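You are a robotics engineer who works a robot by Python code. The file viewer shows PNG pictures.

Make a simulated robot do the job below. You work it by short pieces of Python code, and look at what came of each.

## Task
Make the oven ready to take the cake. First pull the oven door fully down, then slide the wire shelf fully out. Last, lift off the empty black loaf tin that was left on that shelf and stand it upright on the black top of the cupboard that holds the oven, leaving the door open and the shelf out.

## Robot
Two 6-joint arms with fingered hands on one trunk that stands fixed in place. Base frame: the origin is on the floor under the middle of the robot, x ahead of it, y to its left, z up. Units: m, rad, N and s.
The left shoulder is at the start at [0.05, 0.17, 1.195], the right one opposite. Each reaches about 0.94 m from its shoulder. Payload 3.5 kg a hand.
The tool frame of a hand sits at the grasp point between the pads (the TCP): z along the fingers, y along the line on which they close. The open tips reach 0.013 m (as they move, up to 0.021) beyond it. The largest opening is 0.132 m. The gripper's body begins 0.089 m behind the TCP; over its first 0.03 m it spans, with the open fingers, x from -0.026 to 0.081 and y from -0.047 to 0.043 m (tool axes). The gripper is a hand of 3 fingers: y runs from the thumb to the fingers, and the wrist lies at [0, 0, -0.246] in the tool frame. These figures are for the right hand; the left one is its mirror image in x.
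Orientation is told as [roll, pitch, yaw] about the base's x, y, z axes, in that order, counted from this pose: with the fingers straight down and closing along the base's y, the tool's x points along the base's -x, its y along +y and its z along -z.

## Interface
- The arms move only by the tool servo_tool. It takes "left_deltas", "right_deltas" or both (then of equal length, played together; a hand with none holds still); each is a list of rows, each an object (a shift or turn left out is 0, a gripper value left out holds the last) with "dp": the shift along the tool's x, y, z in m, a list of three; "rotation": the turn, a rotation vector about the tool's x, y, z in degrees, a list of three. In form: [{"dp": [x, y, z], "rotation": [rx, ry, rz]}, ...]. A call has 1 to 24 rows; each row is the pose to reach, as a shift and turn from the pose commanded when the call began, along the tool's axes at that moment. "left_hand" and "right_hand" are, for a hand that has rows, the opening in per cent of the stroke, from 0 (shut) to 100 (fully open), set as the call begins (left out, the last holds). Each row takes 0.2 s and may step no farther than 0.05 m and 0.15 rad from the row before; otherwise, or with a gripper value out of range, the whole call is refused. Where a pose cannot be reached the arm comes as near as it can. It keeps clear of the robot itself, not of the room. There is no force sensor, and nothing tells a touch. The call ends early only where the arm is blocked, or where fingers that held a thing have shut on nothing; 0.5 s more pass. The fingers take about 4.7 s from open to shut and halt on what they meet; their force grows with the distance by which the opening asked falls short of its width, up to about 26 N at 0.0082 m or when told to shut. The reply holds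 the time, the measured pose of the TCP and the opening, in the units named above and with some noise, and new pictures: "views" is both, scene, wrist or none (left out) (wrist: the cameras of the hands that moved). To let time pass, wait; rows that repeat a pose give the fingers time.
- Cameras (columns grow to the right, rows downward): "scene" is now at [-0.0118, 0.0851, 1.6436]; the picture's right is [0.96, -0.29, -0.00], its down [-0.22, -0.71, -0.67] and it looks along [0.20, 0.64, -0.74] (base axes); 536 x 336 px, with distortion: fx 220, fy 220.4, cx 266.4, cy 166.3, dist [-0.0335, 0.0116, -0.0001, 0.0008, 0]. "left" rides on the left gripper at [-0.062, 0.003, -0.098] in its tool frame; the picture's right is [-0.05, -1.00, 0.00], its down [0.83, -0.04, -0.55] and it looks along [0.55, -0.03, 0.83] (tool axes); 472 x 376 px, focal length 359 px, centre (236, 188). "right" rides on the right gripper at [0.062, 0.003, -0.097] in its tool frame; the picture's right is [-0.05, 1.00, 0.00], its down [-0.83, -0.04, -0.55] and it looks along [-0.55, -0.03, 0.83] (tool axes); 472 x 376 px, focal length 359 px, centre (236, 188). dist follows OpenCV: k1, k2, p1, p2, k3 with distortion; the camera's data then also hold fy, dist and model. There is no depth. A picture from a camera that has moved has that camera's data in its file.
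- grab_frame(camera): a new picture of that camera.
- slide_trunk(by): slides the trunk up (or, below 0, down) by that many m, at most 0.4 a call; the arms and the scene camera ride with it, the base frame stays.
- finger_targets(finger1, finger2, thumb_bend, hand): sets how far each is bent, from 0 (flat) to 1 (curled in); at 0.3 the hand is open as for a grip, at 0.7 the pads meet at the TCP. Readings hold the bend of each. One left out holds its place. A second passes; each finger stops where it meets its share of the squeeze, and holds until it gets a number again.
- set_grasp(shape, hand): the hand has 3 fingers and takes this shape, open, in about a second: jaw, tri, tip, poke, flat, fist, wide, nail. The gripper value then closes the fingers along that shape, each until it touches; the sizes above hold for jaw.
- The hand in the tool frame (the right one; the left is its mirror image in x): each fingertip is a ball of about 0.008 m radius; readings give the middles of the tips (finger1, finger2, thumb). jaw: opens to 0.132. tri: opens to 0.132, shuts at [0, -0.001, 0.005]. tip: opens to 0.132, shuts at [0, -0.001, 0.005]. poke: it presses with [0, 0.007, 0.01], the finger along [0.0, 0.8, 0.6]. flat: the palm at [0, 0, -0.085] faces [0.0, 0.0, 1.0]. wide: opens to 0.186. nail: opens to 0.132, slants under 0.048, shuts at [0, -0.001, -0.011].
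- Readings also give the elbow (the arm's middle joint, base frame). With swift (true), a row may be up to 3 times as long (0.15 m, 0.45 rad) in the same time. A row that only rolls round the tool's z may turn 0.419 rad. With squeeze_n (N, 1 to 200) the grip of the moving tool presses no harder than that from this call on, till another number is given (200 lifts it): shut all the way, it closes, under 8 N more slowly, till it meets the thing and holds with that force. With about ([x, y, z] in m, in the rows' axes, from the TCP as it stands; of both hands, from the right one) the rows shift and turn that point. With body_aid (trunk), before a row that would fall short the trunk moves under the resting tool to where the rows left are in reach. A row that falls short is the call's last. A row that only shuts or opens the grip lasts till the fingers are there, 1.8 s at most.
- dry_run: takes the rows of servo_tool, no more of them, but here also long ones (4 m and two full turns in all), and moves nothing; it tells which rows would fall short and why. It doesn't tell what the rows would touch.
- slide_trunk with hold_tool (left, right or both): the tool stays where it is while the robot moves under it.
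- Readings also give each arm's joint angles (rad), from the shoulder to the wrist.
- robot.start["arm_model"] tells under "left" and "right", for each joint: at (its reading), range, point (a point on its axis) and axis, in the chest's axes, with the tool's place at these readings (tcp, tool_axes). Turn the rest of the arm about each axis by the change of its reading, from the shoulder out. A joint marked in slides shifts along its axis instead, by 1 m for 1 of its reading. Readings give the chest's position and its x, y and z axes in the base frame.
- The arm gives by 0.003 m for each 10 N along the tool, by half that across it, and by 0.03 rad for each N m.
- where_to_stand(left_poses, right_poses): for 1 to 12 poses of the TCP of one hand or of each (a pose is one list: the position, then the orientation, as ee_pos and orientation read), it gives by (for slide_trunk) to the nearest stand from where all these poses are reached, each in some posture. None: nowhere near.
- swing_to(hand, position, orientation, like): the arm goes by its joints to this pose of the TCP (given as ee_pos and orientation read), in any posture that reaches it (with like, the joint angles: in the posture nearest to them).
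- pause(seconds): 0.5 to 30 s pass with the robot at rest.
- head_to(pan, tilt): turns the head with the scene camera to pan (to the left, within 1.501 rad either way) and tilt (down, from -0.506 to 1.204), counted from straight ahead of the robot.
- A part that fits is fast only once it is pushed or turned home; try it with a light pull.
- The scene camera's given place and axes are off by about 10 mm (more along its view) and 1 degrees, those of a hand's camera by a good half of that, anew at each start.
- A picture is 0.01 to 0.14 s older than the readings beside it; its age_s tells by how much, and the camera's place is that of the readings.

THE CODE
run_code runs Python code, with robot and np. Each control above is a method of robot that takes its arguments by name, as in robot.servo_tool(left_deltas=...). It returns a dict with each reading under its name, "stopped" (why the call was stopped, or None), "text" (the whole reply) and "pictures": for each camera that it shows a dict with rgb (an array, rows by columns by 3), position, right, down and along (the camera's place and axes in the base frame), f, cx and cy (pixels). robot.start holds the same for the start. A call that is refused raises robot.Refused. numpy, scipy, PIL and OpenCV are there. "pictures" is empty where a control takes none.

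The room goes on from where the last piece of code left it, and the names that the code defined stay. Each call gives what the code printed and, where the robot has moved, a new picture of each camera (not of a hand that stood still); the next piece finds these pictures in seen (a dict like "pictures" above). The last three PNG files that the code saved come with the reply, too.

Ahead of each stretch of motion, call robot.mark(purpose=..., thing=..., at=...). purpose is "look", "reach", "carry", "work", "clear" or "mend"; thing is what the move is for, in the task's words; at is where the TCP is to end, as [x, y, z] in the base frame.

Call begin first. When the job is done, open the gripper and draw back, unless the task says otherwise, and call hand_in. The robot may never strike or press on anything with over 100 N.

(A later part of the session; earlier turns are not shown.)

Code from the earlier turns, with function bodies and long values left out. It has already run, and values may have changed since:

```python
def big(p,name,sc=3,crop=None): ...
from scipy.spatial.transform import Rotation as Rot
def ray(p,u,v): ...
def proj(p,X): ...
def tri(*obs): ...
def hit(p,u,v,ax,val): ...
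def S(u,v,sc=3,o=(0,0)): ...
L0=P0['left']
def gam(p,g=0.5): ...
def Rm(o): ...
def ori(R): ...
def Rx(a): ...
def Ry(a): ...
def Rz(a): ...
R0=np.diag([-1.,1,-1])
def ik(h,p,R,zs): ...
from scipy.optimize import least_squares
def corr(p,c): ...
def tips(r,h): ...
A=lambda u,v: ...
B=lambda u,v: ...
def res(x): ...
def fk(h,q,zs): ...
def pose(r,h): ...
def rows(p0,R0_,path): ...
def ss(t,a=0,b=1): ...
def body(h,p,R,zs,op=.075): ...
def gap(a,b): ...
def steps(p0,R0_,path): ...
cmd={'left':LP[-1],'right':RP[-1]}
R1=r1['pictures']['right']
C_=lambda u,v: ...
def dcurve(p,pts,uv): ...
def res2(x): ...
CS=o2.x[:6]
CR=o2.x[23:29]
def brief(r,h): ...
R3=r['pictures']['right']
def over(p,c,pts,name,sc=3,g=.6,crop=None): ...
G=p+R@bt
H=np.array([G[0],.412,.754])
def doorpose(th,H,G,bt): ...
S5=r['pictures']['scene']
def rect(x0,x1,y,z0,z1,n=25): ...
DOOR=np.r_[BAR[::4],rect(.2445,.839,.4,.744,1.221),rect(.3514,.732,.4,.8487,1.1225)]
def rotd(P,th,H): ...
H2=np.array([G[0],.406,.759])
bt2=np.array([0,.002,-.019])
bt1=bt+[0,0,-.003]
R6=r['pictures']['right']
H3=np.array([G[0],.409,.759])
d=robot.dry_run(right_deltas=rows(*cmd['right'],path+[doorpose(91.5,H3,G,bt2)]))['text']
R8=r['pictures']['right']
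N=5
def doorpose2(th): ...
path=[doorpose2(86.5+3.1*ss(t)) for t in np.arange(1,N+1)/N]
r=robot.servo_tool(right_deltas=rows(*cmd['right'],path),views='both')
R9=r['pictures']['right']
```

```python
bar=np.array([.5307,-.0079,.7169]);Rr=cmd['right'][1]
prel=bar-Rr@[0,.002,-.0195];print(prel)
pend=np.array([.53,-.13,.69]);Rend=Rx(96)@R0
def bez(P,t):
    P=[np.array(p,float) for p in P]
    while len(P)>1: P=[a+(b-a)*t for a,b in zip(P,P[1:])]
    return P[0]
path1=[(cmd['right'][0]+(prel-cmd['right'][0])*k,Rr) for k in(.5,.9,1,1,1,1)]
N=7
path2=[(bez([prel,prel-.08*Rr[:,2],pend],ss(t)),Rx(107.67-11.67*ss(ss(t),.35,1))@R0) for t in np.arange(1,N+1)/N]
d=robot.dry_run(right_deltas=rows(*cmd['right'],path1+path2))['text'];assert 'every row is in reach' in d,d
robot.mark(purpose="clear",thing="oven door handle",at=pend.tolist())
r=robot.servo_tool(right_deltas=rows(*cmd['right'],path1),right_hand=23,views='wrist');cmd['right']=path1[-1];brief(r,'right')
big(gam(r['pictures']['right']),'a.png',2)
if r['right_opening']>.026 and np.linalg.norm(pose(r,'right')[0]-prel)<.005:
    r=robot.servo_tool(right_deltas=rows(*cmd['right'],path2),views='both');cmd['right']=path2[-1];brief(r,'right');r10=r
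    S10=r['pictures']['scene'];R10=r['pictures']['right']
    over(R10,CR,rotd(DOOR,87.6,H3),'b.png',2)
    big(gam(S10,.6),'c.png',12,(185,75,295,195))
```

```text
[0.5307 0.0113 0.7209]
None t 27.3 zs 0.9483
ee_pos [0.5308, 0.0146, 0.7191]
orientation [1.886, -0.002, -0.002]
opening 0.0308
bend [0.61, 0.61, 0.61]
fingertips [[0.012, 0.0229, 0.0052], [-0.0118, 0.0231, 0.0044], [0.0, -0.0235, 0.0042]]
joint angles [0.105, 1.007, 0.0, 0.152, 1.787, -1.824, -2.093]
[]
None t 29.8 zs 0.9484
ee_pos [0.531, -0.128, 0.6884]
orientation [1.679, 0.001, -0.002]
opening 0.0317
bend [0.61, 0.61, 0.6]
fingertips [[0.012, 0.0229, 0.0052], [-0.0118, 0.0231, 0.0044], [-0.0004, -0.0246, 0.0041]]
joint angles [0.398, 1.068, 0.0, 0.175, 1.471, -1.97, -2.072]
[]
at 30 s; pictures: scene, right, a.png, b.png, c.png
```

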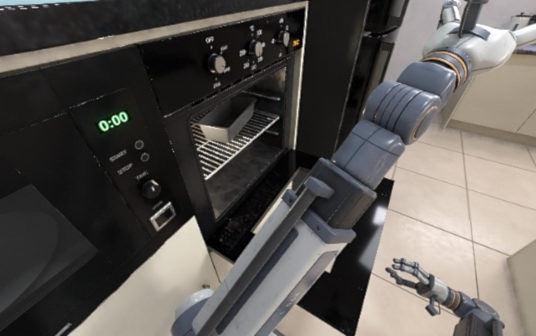

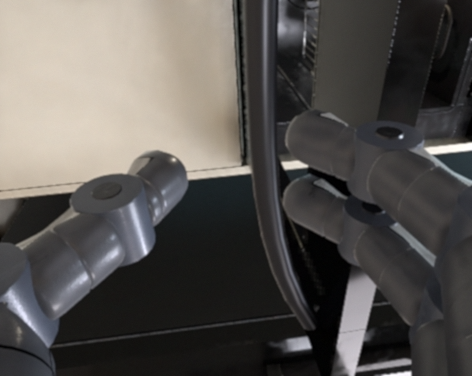

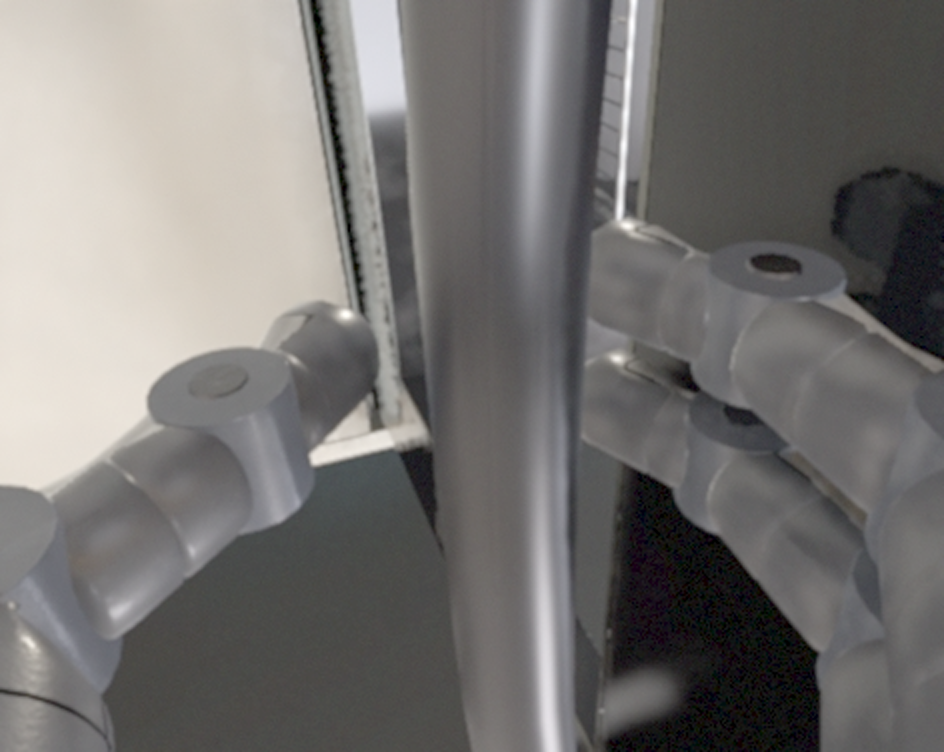

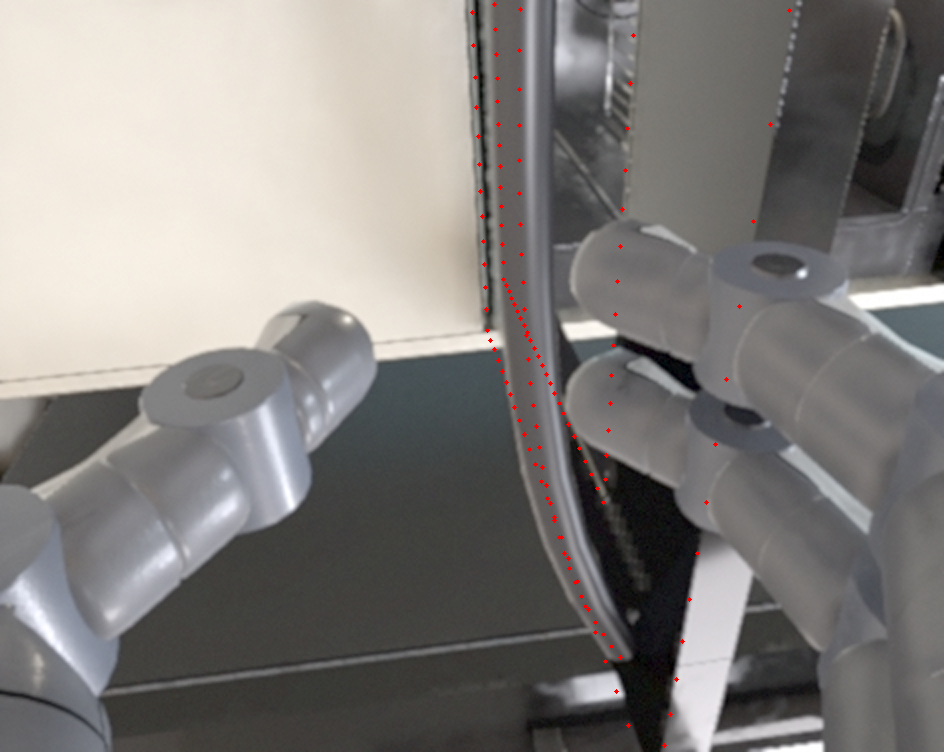

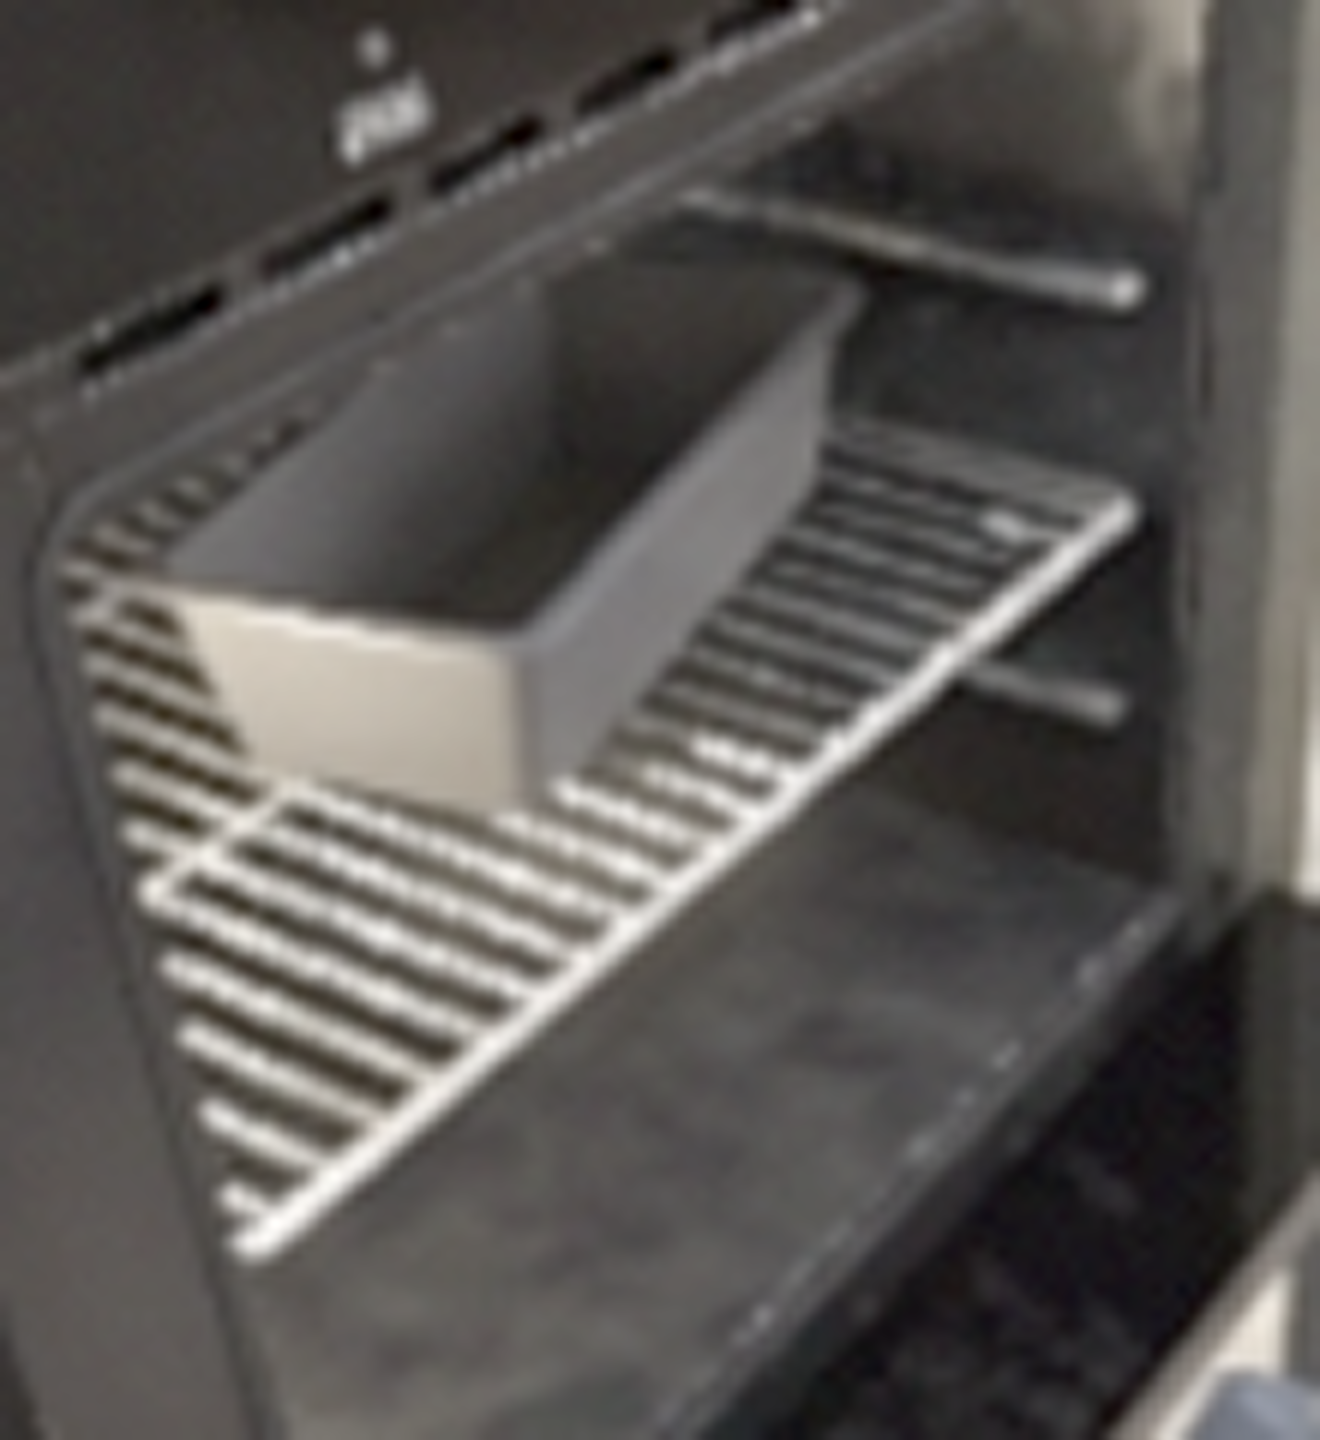

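```python
D_=lambda u,v:S(u,v,12,(185,75))
s10=corr(S10,CS);r3c=corr(R3,CR);r1c=corr(R1,CR);s5=corr(S5,CS);r8c=corr(R8,CR)
def xline(obs):
    A_=[];b=[]
    for p,uv in obs:
        o,d=ray(p,*uv);n=np.array([d[2],-d[1]]);n/=np.linalg.norm(n);A_.append(n);b.append(n@o[1:])
    x=np.linalg.lstsq(np.array(A_),np.array(b),rcond=None)[0];return x,np.array(A_)@x-b
print(xline([(s10,D_(255,1245)),(s10,D_(700,865)),(s10,D_(1120,512)),(r1c,S(505,0)),(r1c,S(545,270)),(r3c,S(304,0)),(r3c,S(400,440)),(r8c,S(937,5)),(r8c,S(917,360))]))
for Z in(.98,):
  print([hit(r3c,*S(*a),2,Z)[0].round(4) for a in[(335,97),(355,183),(373,262),(391,335),(408,402)]])
  print([hit(r1c,*S(*a),2,Z)[0].round(4) for a in[(525,63),(532,125),(540,183),(547,238),(555,290),(562,338),(568,385)]])
  print('right end',hit(s10,*D_(1125,510),2,Z),hit(r1c,*S(586,578),2,Z),'mid wire',hit(s10,*D_(200,860),2,Z-.004))
  print('tin bottom',[hit(s10,*D_(*a),2,Z+.003) for a in[(252,765),(530,815),(815,490)]])
print('tin rim',tri((s10,*D_(520,640)),(s5,*S(440,625,6,(160,60)))))
for Z in(1.05,1.06): print([hit(s10,*D_(*a),2,Z) for a in[(150,580),(520,642),(862,290)]])
```

```text
(array([0.439 , 0.9816]), array([ 0.0011,  0.001 , -0.0001, -0.0004,  0.0006, -0.0003, -0.0018, -0.0003, -0.0001]))
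[np.float64(0.5131), np.float64(0.5334), np.float64(0.5535), np.float64(0.5738), np.float64(0.594)]
[np.float64(0.5305), np.float64(0.5511), np.float64(0.5717), np.float64(0.5923), np.float64(0.613), np.float64(0.6331), np.float64(0.6537)]
right end [0.7502 0.4395 0.98  ] [0.7483 0.4404 0.98  ] mid wire [0.4423 0.5712 0.976 ]
tin bottom [array([0.4792, 0.5841, 0.983 ]), array([0.5012, 0.496 , 0.983 ]), array([0.7039, 0.5355, 0.983 ])]
tin rim (array([0.4794, 0.47  , 1.0601]), array([0.0004, 0.0004]))
[array([0.4649, 0.5918, 1.05  ]), array([0.4914, 0.4809, 1.05  ]), array([0.7228, 0.5255, 1.05  ])]
[array([0.4533, 0.5771, 1.06  ]), array([0.4791, 0.4692, 1.06  ]), array([0.7041, 0.5125, 1.06  ])]
at 30 s; pictures: none, as the robot has not moved
```

```python
zs=r['chest position'][2]
Rs=Rz(-10)@Rx(78)@R0
W=np.array([.552,.439,.9816]);ps=W+[0,.008,-.002]
for dy in(0,.1,.2,.3): print(ik('left',ps-[0,dy,0],Rs,zs))
ppre=ps-.085*Rs[:,2]+[0,0,.025]
pl,Rl=pose(r,'left');qa=ik('left',pl,Rl,zs);qb=ik('left',ppre,Rs,zs);print(qa,qb)
def boxgap(b,lo,hi):
    d=np.maximum(np.maximum(np.array(lo)-b[0],b[0]-np.array(hi)),0);return (np.linalg.norm(d,axis=1)-b[1]).min()
def slerp(Ra,Rb,t): return Ra@Rot.from_rotvec(Rot.from_matrix(Ra.T@Rb).as_rotvec()*t).as_matrix()
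N=20;LP=[]
for t in np.arange(1,N+1)/N:
    u=ss(t);LP.append((bez([pl,[.60,.08,1.22],ppre-.12*Rs[:,2]+[.04,0,.04],ppre],u),slerp(Rl,Rs,u)))
    b=body('left',*LP[-1],zs)
    print(LP[-1][0],ik('left',*LP[-1],zs),round(boxgap(b,[-.4,.365,1.2],[.88,1,1.4]),3))
print(steps(pl,Rl,LP));print(robot.dry_run(left_deltas=rows(pl,Rl,LP+[(ps,Rs),(ps-[0,.3,0],Rs)]))['text'])
```

```text
[ 4.9713 10.1072  0.4692 75.236  77.7439 13.2835]
[-7.4241 10.0613  0.4714 77.737  89.6011 10.3749]
[-19.1672   9.5929   0.4941  79.4965 100.8538   7.6268]
[-29.4614   8.855    0.5349  80.4436 110.7329   5.0378]
[-23.6364  47.1168   0.4626   1.5099  22.8425  -0.8275] [-5.363  15.6009  0.4649 77.1991 88.8398 16.2187]
[ 0.546  -0.0411  1.3848] [-23.4512  47.1638   0.4612   2.164   23.6294  -0.9928] 0.215
[ 0.5492 -0.0333  1.3744] [-22.9399  47.294    0.4573   3.9291  25.8755  -1.3282] 0.214
[ 0.5538 -0.0208  1.3582] [-22.1882  47.4802   0.4517   6.4833  29.3933  -1.5338] 0.212
[ 0.559  -0.0038  1.3371] [-21.297   47.6716   0.4452   9.6044  33.962   -1.3796] 0.209
[0.564  0.0172 1.3123] [-20.3659  47.7845   0.4387  13.208   39.3207  -0.7673] 0.207
[0.5681 0.0418 1.2846] [-19.4737  47.7009   0.4327  17.2928  45.1732   0.2997] 0.205
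[0.5708 0.0695 1.2553] [-18.6595  47.2789   0.4279  21.8699  51.2048   1.7571] 0.203
[0.5719 0.0996 1.2252] [-17.9101  46.3768   0.4244  26.9137  57.1118   3.5056] 0.176
[0.5714 0.1313 1.1954] [-17.1652  44.8827   0.4223  32.3417  62.6352   5.4238] 0.148
[0.5692 0.1637 1.1666] [-16.3417  42.7431   0.4215  38.0224  67.5911   7.3783] 0.12
[0.5659 0.1961 1.1395] [-15.3671  39.9802   0.4221  43.7988  71.8883   9.2389] 0.094
[0.5616 0.2274 1.1147] [-14.2065  36.697    0.4243  49.5127  75.5272  10.8986] 0.073
[0.557  0.2568 1.0926] [-12.8729  33.066    0.4279  55.0173  78.578   12.2933] 0.06
[0.5523 0.2837 1.0735] [-11.4207  29.3073   0.4331  60.1796  81.1432  13.4111] 0.056
[0.548  0.3074 1.0576] [-9.9335 25.6578  0.4394 64.8759 83.3177 14.2834] 0.059
[0.5443 0.3274 1.0447] [-8.5089 22.3406  0.4465 68.9875 85.1587 14.9604] 0.066
[0.5414 0.3435 1.0349] [-7.248  19.5443  0.4534 72.3963 86.6752 15.4855] 0.073
[0.5393 0.3553 1.0279] [-6.2475 17.4164  0.4593 74.9828 87.8343 15.8775] 0.079
[0.538  0.3626 1.0237] [-5.5945 16.0702  0.4634 76.6247 88.5779 16.1294] 0.083
[0.5376 0.3651 1.0223] [-5.363  15.6009  0.4649 77.1991 88.8398 16.2187] 0.084
(np.float64(0.04354964562106365), 0.1797142719425969)
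left hand would fall short: row 9, 10, 11 (row 9: joint 3 at its end (1 is at the shoulder); short by 0.034 m and 0.122 rad; another posture of the arm reaches the last pose; with body_aid the robot looks for a place from which the rows are in reach)
left fingertips at the last pose, as now bent (base frame): [[0.569, 0.163, 1.048], [0.546, 0.167, 1.048], [0.553, 0.133, 0.903]]
at 30 s; pictures: scene
```

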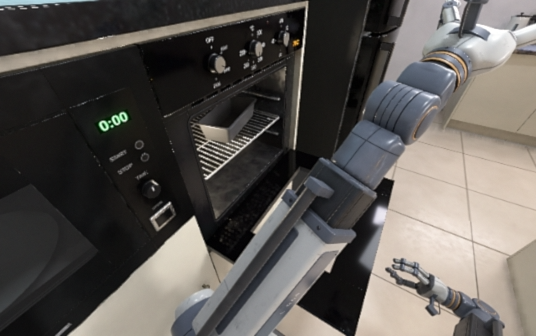

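```python
N=21;LP=[]
for t in np.arange(1,N+1)/N:
    u=.75*ss(t)+.25*t;k=np.array([ss(t,.25,1),u,u,u,u,u])
    LP.append(fk('left',qa+(qb-qa)*k,zs))
g=min(boxgap(body('left',*a,zs),[-.4,.365,1.2],[.88,1,1.4]) for a in LP);st=steps(pl,Rl,LP);print(g,st,[a[0] for a in LP[::3]])
d=robot.dry_run(left_deltas=rows(pl,Rl,LP))['text'];assert 'every row is in reach' in d and g>.05 and st[0]<.05 and st[1]<.15,d
robot.mark(purpose="reach",thing="wire shelf",at=ps.tolist())
r=robot.servo_tool(left_deltas=rows(pl,Rl,LP),left_hand=30,views='both');r11=r;cmd['left']=LP[-1];brief(r,'left')
L11=r['pictures']['left'];S11=r['pictures']['scene']
WIRE=np.c_[.5315+.0203*np.arange(-10,11),np.full(21,.439),np.full(21,.9816)]
over(L11,np.zeros(6),np.r_[WIRE,tips(r,'left')],'a.png',3);over(S11,CS,np.r_[WIRE,tips(r,'left')],'b.png',8,crop=(180,60,360,220))
```

```text
0.08127039834104642 (np.float64(0.04647679922854084), 0.16349743777580533) [array([ 0.5511, -0.044 ,  1.3792]), array([ 0.586 , -0.0396,  1.3218]), array([ 0.6277, -0.0079,  1.2335]), array([0.6546, 0.0804, 1.1409]), array([0.6426, 0.197 , 1.0716]), array([0.5985, 0.2964, 1.0358]), array([0.5533, 0.3528, 1.024 ])]
Traceback (most recent call last):
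  File "code24", line 6, in <module>
    d=robot.dry_run(left_deltas=rows(pl,Rl,LP))['text'];assert 'every row is in reach' in d and g>.05 and st[0]<.05 and st[1]<.15,d
                                                               ^^^^^^^^^^^^^^^^^^^^^^^^^^^^^^^^^^^^^^^^^^^^^^^^^^^^^^^^^^^^^^^^^^
AssertionError: every row is in reach
left fingertips at the last pose, as now bent (base frame): [[0.555, 0.382, 1.09], [0.532, 0.386, 1.09], [0.538, 0.352, 0.944]]
at 30 s; pictures: scene
```

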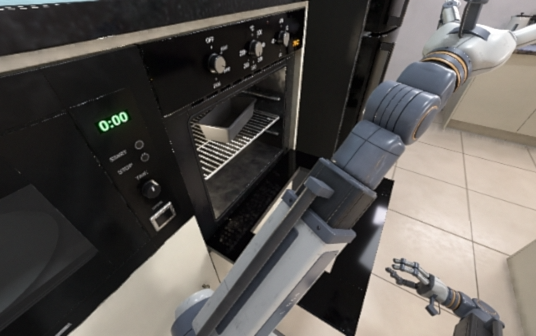

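```python
N=24;LP=[]
for t in np.arange(1,N+1)/N:
    u=.75*ss(t)+.25*t;k=np.array([ss(t,.15,1),u,u,u,u,u])
    LP.append(fk('left',qa+(qb-qa)*k,zs))
g=min(boxgap(body('left',*a,zs),[-.4,.365,1.2],[.88,1,1.4]) for a in LP);st=steps(pl,Rl,LP);print(g,st)
d=robot.dry_run(left_deltas=rows(pl,Rl,LP))['text'];assert 'every row is in reach' in d and g>.05 and st[0]<.05 and st[1]<.15,d
robot.mark(purpose="reach",thing="wire shelf",at=ps.tolist())
r=robot.servo_tool(left_deltas=rows(pl,Rl,LP),left_hand=30,views='both');r11=r;cmd['left']=LP[-1];brief(r,'left');print(LP[-1][0],ori(LP[-1][1]))
L11=r['pictures']['left'];S11=r['pictures']['scene']
WIRE=np.c_[.5315+.0203*np.arange(-10,11),np.full(21,.439),np.full(21,.9816)]
over(L11,np.zeros(6),np.r_[WIRE,tips(r,'left')],'a.png',3);over(S11,CS,np.r_[WIRE,tips(r,'left')],'b.png',8,crop=(180,60,360,220))
```

```text
0.0800379391485202 (np.float64(0.040424900990149365), 0.1423706274815315)
None t 35.0 zs 0.9484
ee_pos [0.5404, 0.3632, 1.0189]
orientation [1.357, 0.0, -0.176]
opening 0.0401
bend [0.58, 0.58, 0.58]
fingertips [[-0.0118, 0.0274, 0.0054], [0.0118, 0.0285, 0.0048], [0.0, -0.0281, 0.0039]]
joint angles [-0.099, 1.838, 0.0, 0.045, -1.344, -1.553, 1.293]
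[]
[0.5376 0.3651 1.0223] [ 1.3614  0.     -0.1745]
at 35 s; pictures: scene, left, a.png, b.png
```

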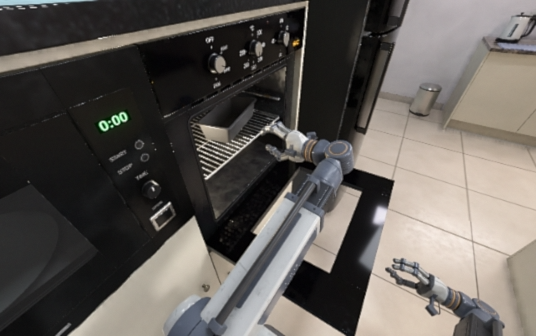

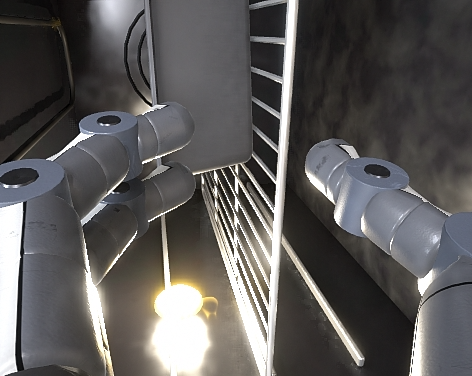

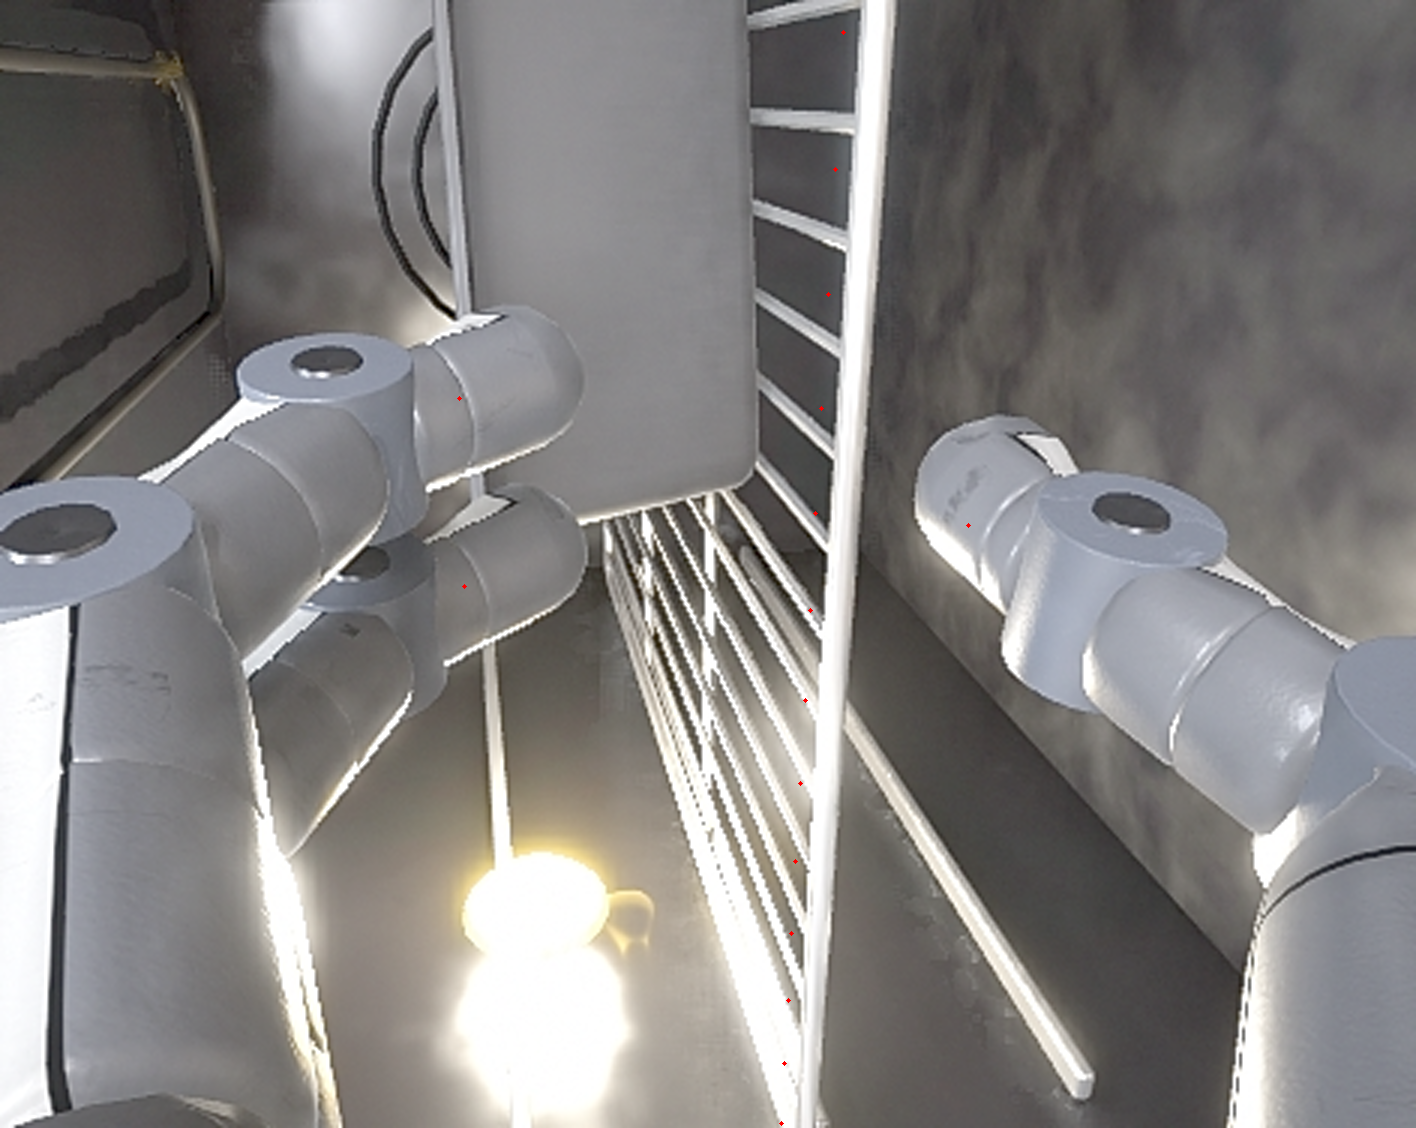

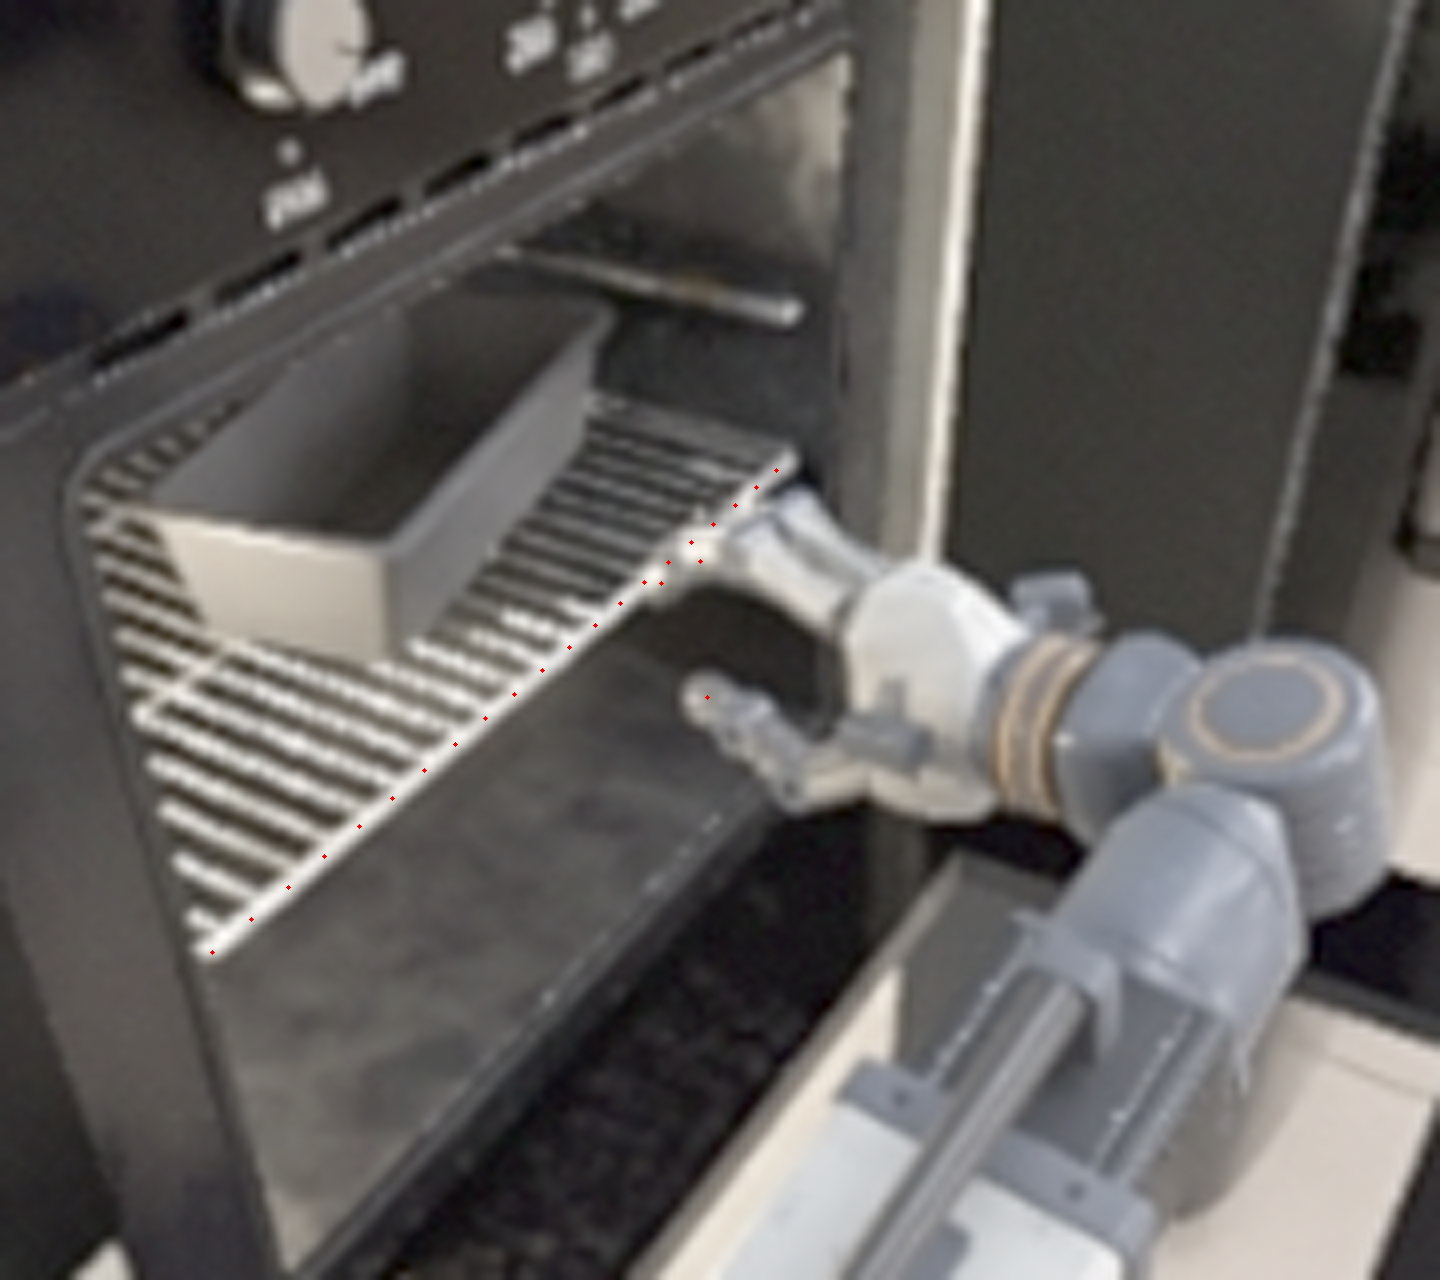

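```python
def res3(x):
    cl=x[:6];l=corr(L11,cl);l0=corr(L0,cl);e=list(cl[:3]/[.004,.004,.007])+list(cl[3:]/.008)+list(x[6:9]/.0025)
    f=lambda p,X,uv,sg=.6:e.extend((proj(p,np.array(X))[0]-uv)/sg)
    T=tips(r11,'left');f(l,T[0],S(515,374),1.5);f(l,T[1],S(524,546),1.5);f(l,T[2],S(983,483),1.5)
    for i,a in enumerate([(877,-3),(869,124),(861,245),(853,356),(847,460),(840,558),(834,650)]): f(l,WIRE[12-i]+x[6:9],S(*a),1)
    f(l0,[.2445,.4,.744],S(211,531,2),2);f(l0,[.5417,.4,.7834],S(127,266,2),2)
    return np.array(e)
o3=least_squares(res3,np.zeros(9));print(o3.x,o3.cost);CL=o3.x[:6];l=corr(L11,CL);Z=.9816+o3.x[8]
print([hit(l,*S(*a),2,Z) for a in[(709,550),(706,780),(648,560),(648,650),(607,530),(607,565),(810,1120)]])
print('rear corner',hit(l,*S(607,565),0,.333),hit(l,*S(706,820),0,.333),hit(l,*S(648,670),0,.333),'rail',hit(l,*S(1078,1083),0,.33),hit(l,*S(745,550),0,.33),'back',hit(l,*S(590,560),0,.325))
print('tin',hit(l,*S(752,480),2,Z+.002),hit(l,*S(748,5),2,Z+.002))
```

```text
[-0.0041  0.0055 -0.0089  0.0035 -0.004   0.0083  0.0255  0.0012 -0.0026] 67.11576088614481
[array([0.4475, 0.5623, 0.979 ]), array([0.3566, 0.5655, 0.979 ]), array([0.3922, 0.685 , 0.979 ]), array([0.3442, 0.6903, 0.979 ]), array([0.3496, 0.8312, 0.979 ]), array([0.3246, 0.8374, 0.979 ]), array([0.3359, 0.4394, 0.979 ])]
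rear corner [0.333  0.8183 0.9813] [0.333  0.5733 0.9772] [0.333  0.6912 0.979 ] rail [0.33   0.439  0.9006] [0.33   0.8301 0.8959] back [0.325  0.8462 0.9881]
tin [0.4914 0.5038 0.981 ] [0.601  0.5161 0.981 ]
at 35 s; pictures: none, as the robot has not moved
```

```python
def res3(x):
    cl=x[:6];l=corr(L11,cl);l0=corr(L0,cl);e=list(cl[:3]/[.004,.004,.007])+list(cl[3:]/.008)+list(x[6:9]/.0025)
    f=lambda p,X,uv,sg=.6:e.extend((proj(p,np.array(X))[0]-uv)/sg)
    T=tips(r11,'left');f(l,T[0],S(515,374),1.5);f(l,T[1],S(524,546),1.5);f(l,T[2],S(983,483),1.5)
    for i,a in enumerate([(877,-3),(869,124),(861,245),(853,356),(847,460),(840,558),(834,650)]): f(l,WIRE[13-i]+x[6:9],S(*a),1)
    f(l0,[.2445,.4,.744],S(211,531,2),2);f(l0,[.5417,.4,.7834],S(127,266,2),2)
    return np.array(e)
o3=least_squares(res3,np.zeros(9));print(o3.x,o3.cost);CL=o3.x[:6];l=corr(L11,CL);Z=.9816+o3.x[8]
print([hit(l,*S(*a),2,Z) for a in[(709,550),(706,780),(648,560),(648,650),(607,530),(607,565),(810,1120)]])
print('tin',hit(l,*S(752,480),2,Z+.002),hit(l,*S(748,5),2,Z+.002), WIRE[11]+o3.x[6:9])
print(robot.dry_run(left_deltas=[{'dp':[0,0,0]}])['text'],tips(r,'left'))
```

```text
[-0.0041  0.006  -0.0103  0.0088 -0.0035  0.005   0.0065 -0.0001 -0.0023] 15.09177140778044
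[array([0.4499, 0.5601, 0.9793]), array([0.3606, 0.5619, 0.9793]), array([0.3957, 0.6817, 0.9793]), array([0.3486, 0.6859, 0.9793]), array([0.3542, 0.8266, 0.9793]), array([0.3298, 0.8321, 0.9793]), array([0.3402, 0.4367, 0.9793])]
tin [0.4931 0.5021 0.9813] [0.6026 0.5157 0.9813] [0.5583 0.4389 0.9793]
every row is in reach
left fingertips at the last pose, as now bent (base frame): [[0.554, 0.372, 1.045], [0.53, 0.376, 1.045], [0.54, 0.361, 0.99]] [[0.554  0.3721 1.0445]
 [0.5307 0.3758 1.0457]
 [0.54   0.3611 0.9906]]
at 35 s; pictures: scene
```

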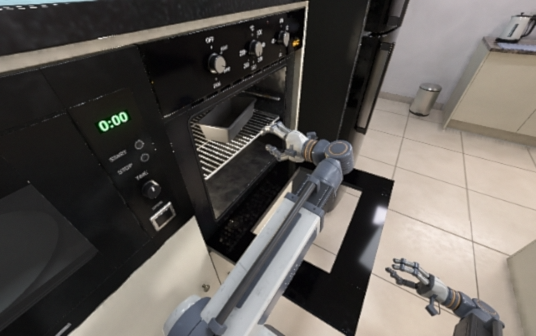

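```python
p,R=pose(r,'left');ps=np.array([.557,.4465,.9805])
N=7;path=[(bez([p,ps-[.007,.04,0],ps],ss(t)),Rs) for t in np.arange(1,N+1)/N]
robot.mark(purpose="reach",thing="wire shelf",at=ps.tolist())
r=robot.servo_tool(left_deltas=rows(p,R,path),left_hand=20,views='both');r12=r;cmd['left']=path[-1];brief(r,'left')
L12=r['pictures']['left'];S12=r['pictures']['scene'];WL=WIRE+o3.x[6:9]
over(L12,CL,np.r_[WL,tips(r,'left')],'a.png',3)
```

```text
None t 36.8 zs 0.9484
ee_pos [0.5568, 0.4459, 0.9789]
orientation [1.363, -0.005, -0.177]
opening 0.0245
bend [0.62, 0.62, 0.62]
fingertips [[-0.012, 0.0212, 0.0065], [0.0124, 0.0204, 0.0057], [0.0, -0.0213, 0.0041]]
joint angles [0.082, 1.744, 0.0, 0.052, -1.316, -1.358, 1.349]
[]
at 37 s; pictures: scene, left, a.png
```

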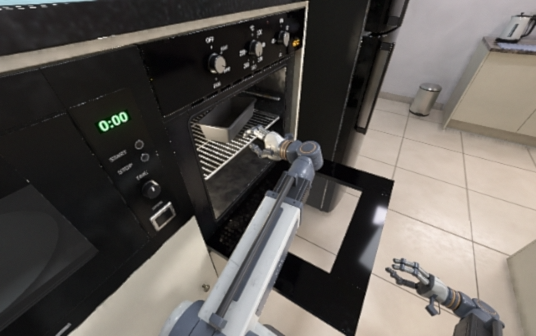

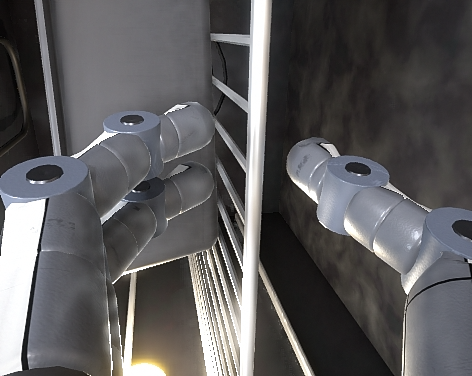

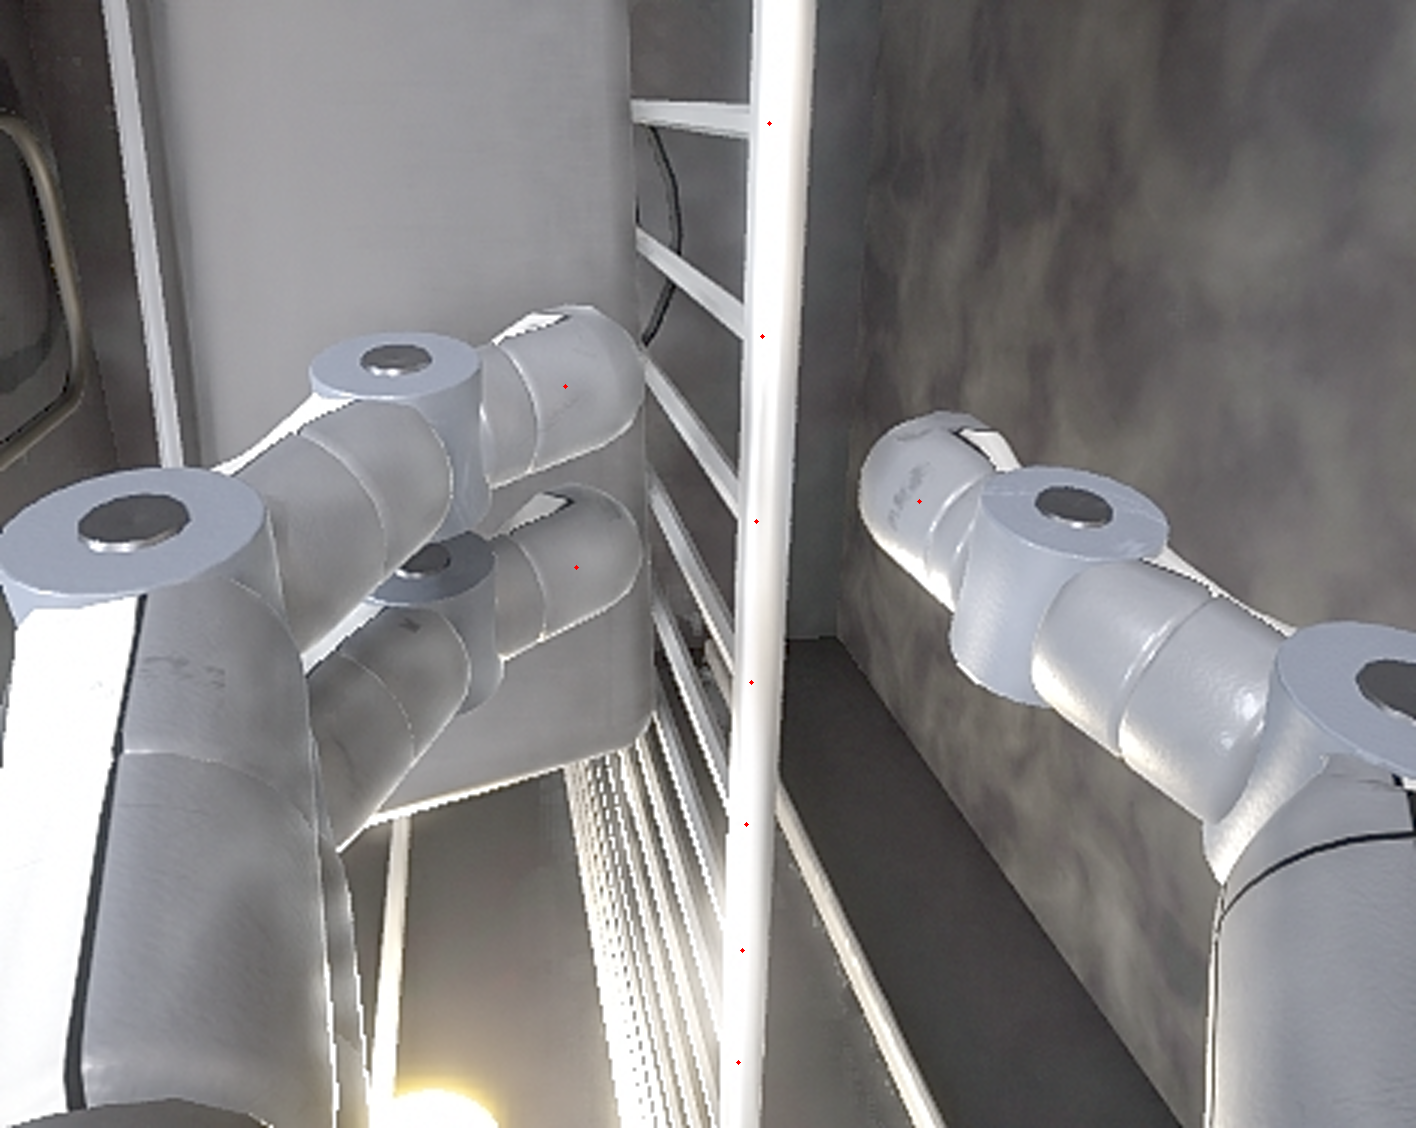

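```python
r=robot.servo_tool(left_deltas=[{'dp':[0,0,0]}],left_hand=0,squeeze_n=18,views='both');r13=r;brief(r,'left')
L13=r['pictures']['left'];over(L13,CL,np.r_[WL,tips(r,'left')],'a.png',3);print(tips(r,'left'))
```

```text
None t 38.3 zs 0.9484
ee_pos [0.5585, 0.4456, 0.9805]
orientation [1.365, -0.005, -0.176]
opening 0.002
bend [0.7, 0.7, 0.69]
fingertips [[-0.0121, 0.009, 0.0053], [0.0119, 0.008, 0.0047], [0.0001, -0.0087, 0.0036]]
joint angles [0.084, 1.745, 0.0, 0.052, -1.318, -1.356, 1.349]
[]
[[0.5716 0.4504 0.9883]
 [0.5478 0.4538 0.9873]
 [0.5588 0.4473 0.9712]]
at 38 s; pictures: scene, left, a.png
```

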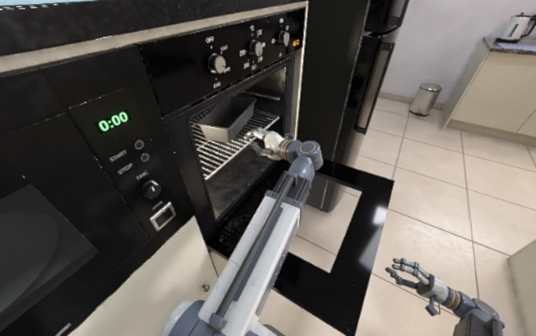

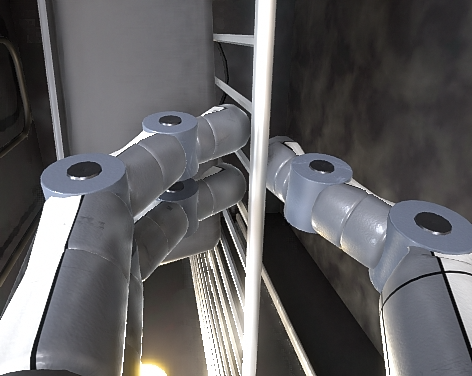

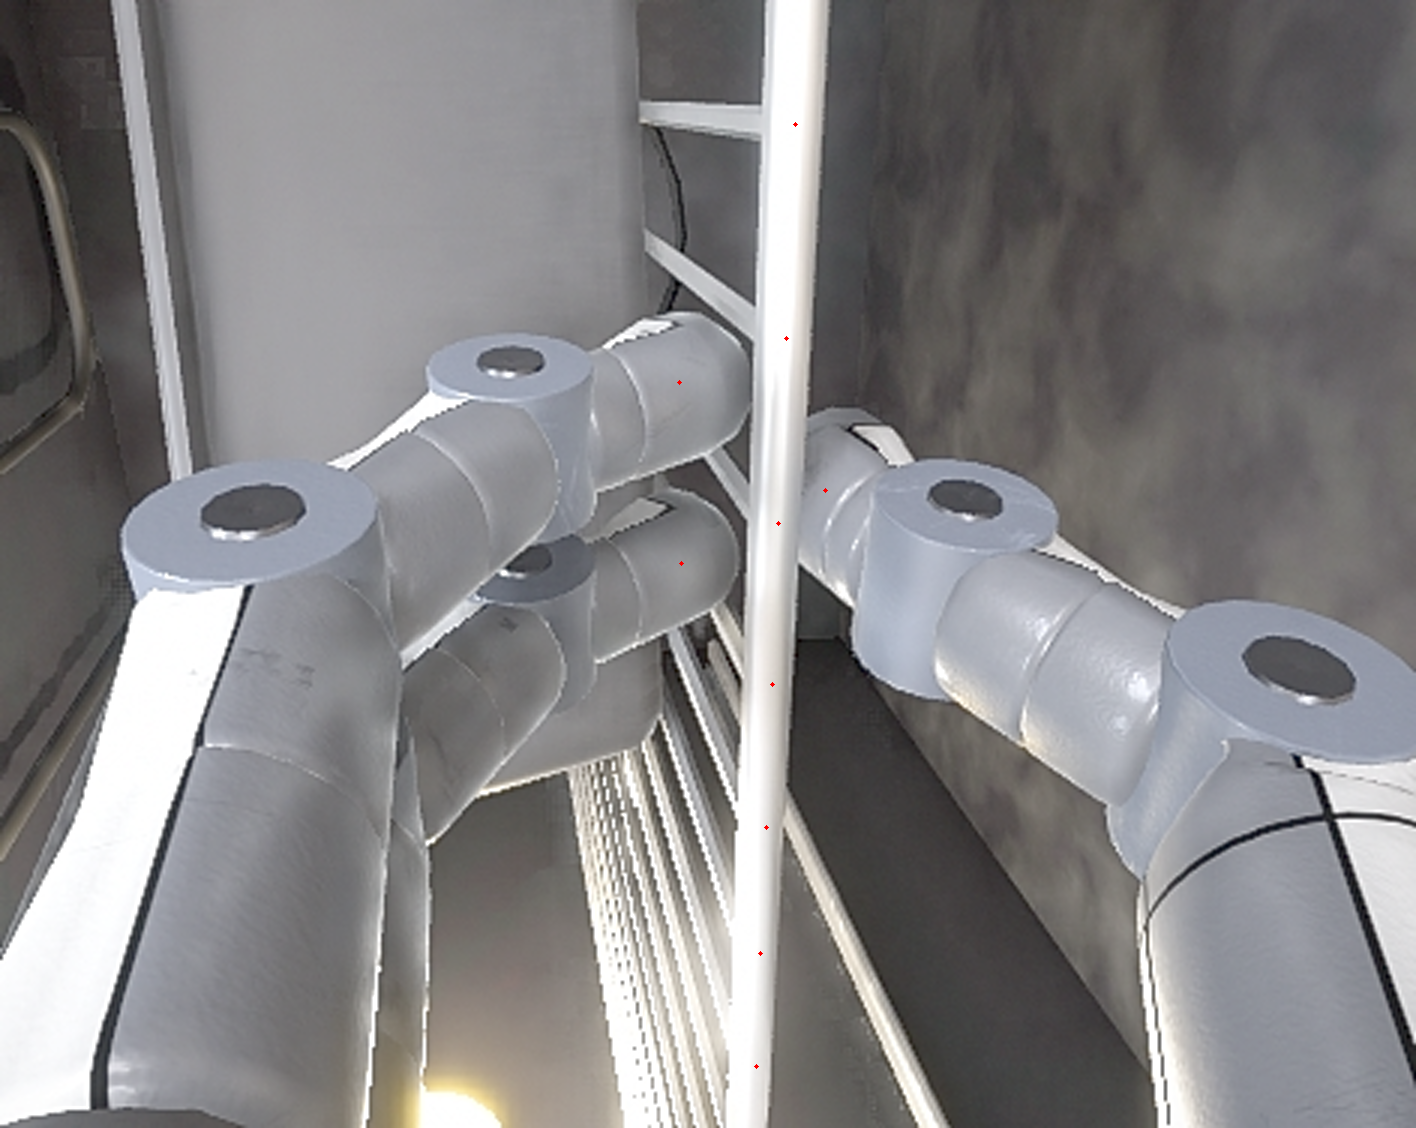

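```python
def pull(d0,d1,N,views='both'):
    path=[(ps-[0,d0+(d1-d0)*ss(t),0],Rs) for t in np.arange(1,N+1)/N]
    r=robot.servo_tool(left_deltas=rows(*cmd['left'],path),views=views);cmd['left']=path[-1]
    print('pull',d1,r['stopped'],r['time_s'],'err',pose(r,'left')[0]-path[-1][0],r['left_orientation'],r['left_opening'],r['left_bend'])
    return r
robot.mark(purpose="work",thing="wire shelf",at=(ps-[0,.25,0]).tolist())
r=pull(0,.19,13);r14=r;brief(r,'left');dcur=.19
big(gam(r['pictures']['scene'],.6),'b.png',8,(180,60,360,220))
```

```text
pull 0.19 None 41.2 err [0.0016 0.0015 0.    ] [1.365, -0.005, -0.176] 0.002 [0.7, 0.7, 0.69]
None t 41.2 zs 0.9484
ee_pos [0.5586, 0.258, 0.9805]
orientation [1.365, -0.005, -0.176]
opening 0.002
bend [0.7, 0.7, 0.69]
fingertips [[-0.0121, 0.009, 0.0053], [0.0119, 0.008, 0.0047], [0.0001, -0.0087, 0.0036]]
joint angles [-0.311, 1.737, 0.0, 0.073, -1.388, -1.733, 1.44]
[]
at 41 s; pictures: scene, left, b.png
```

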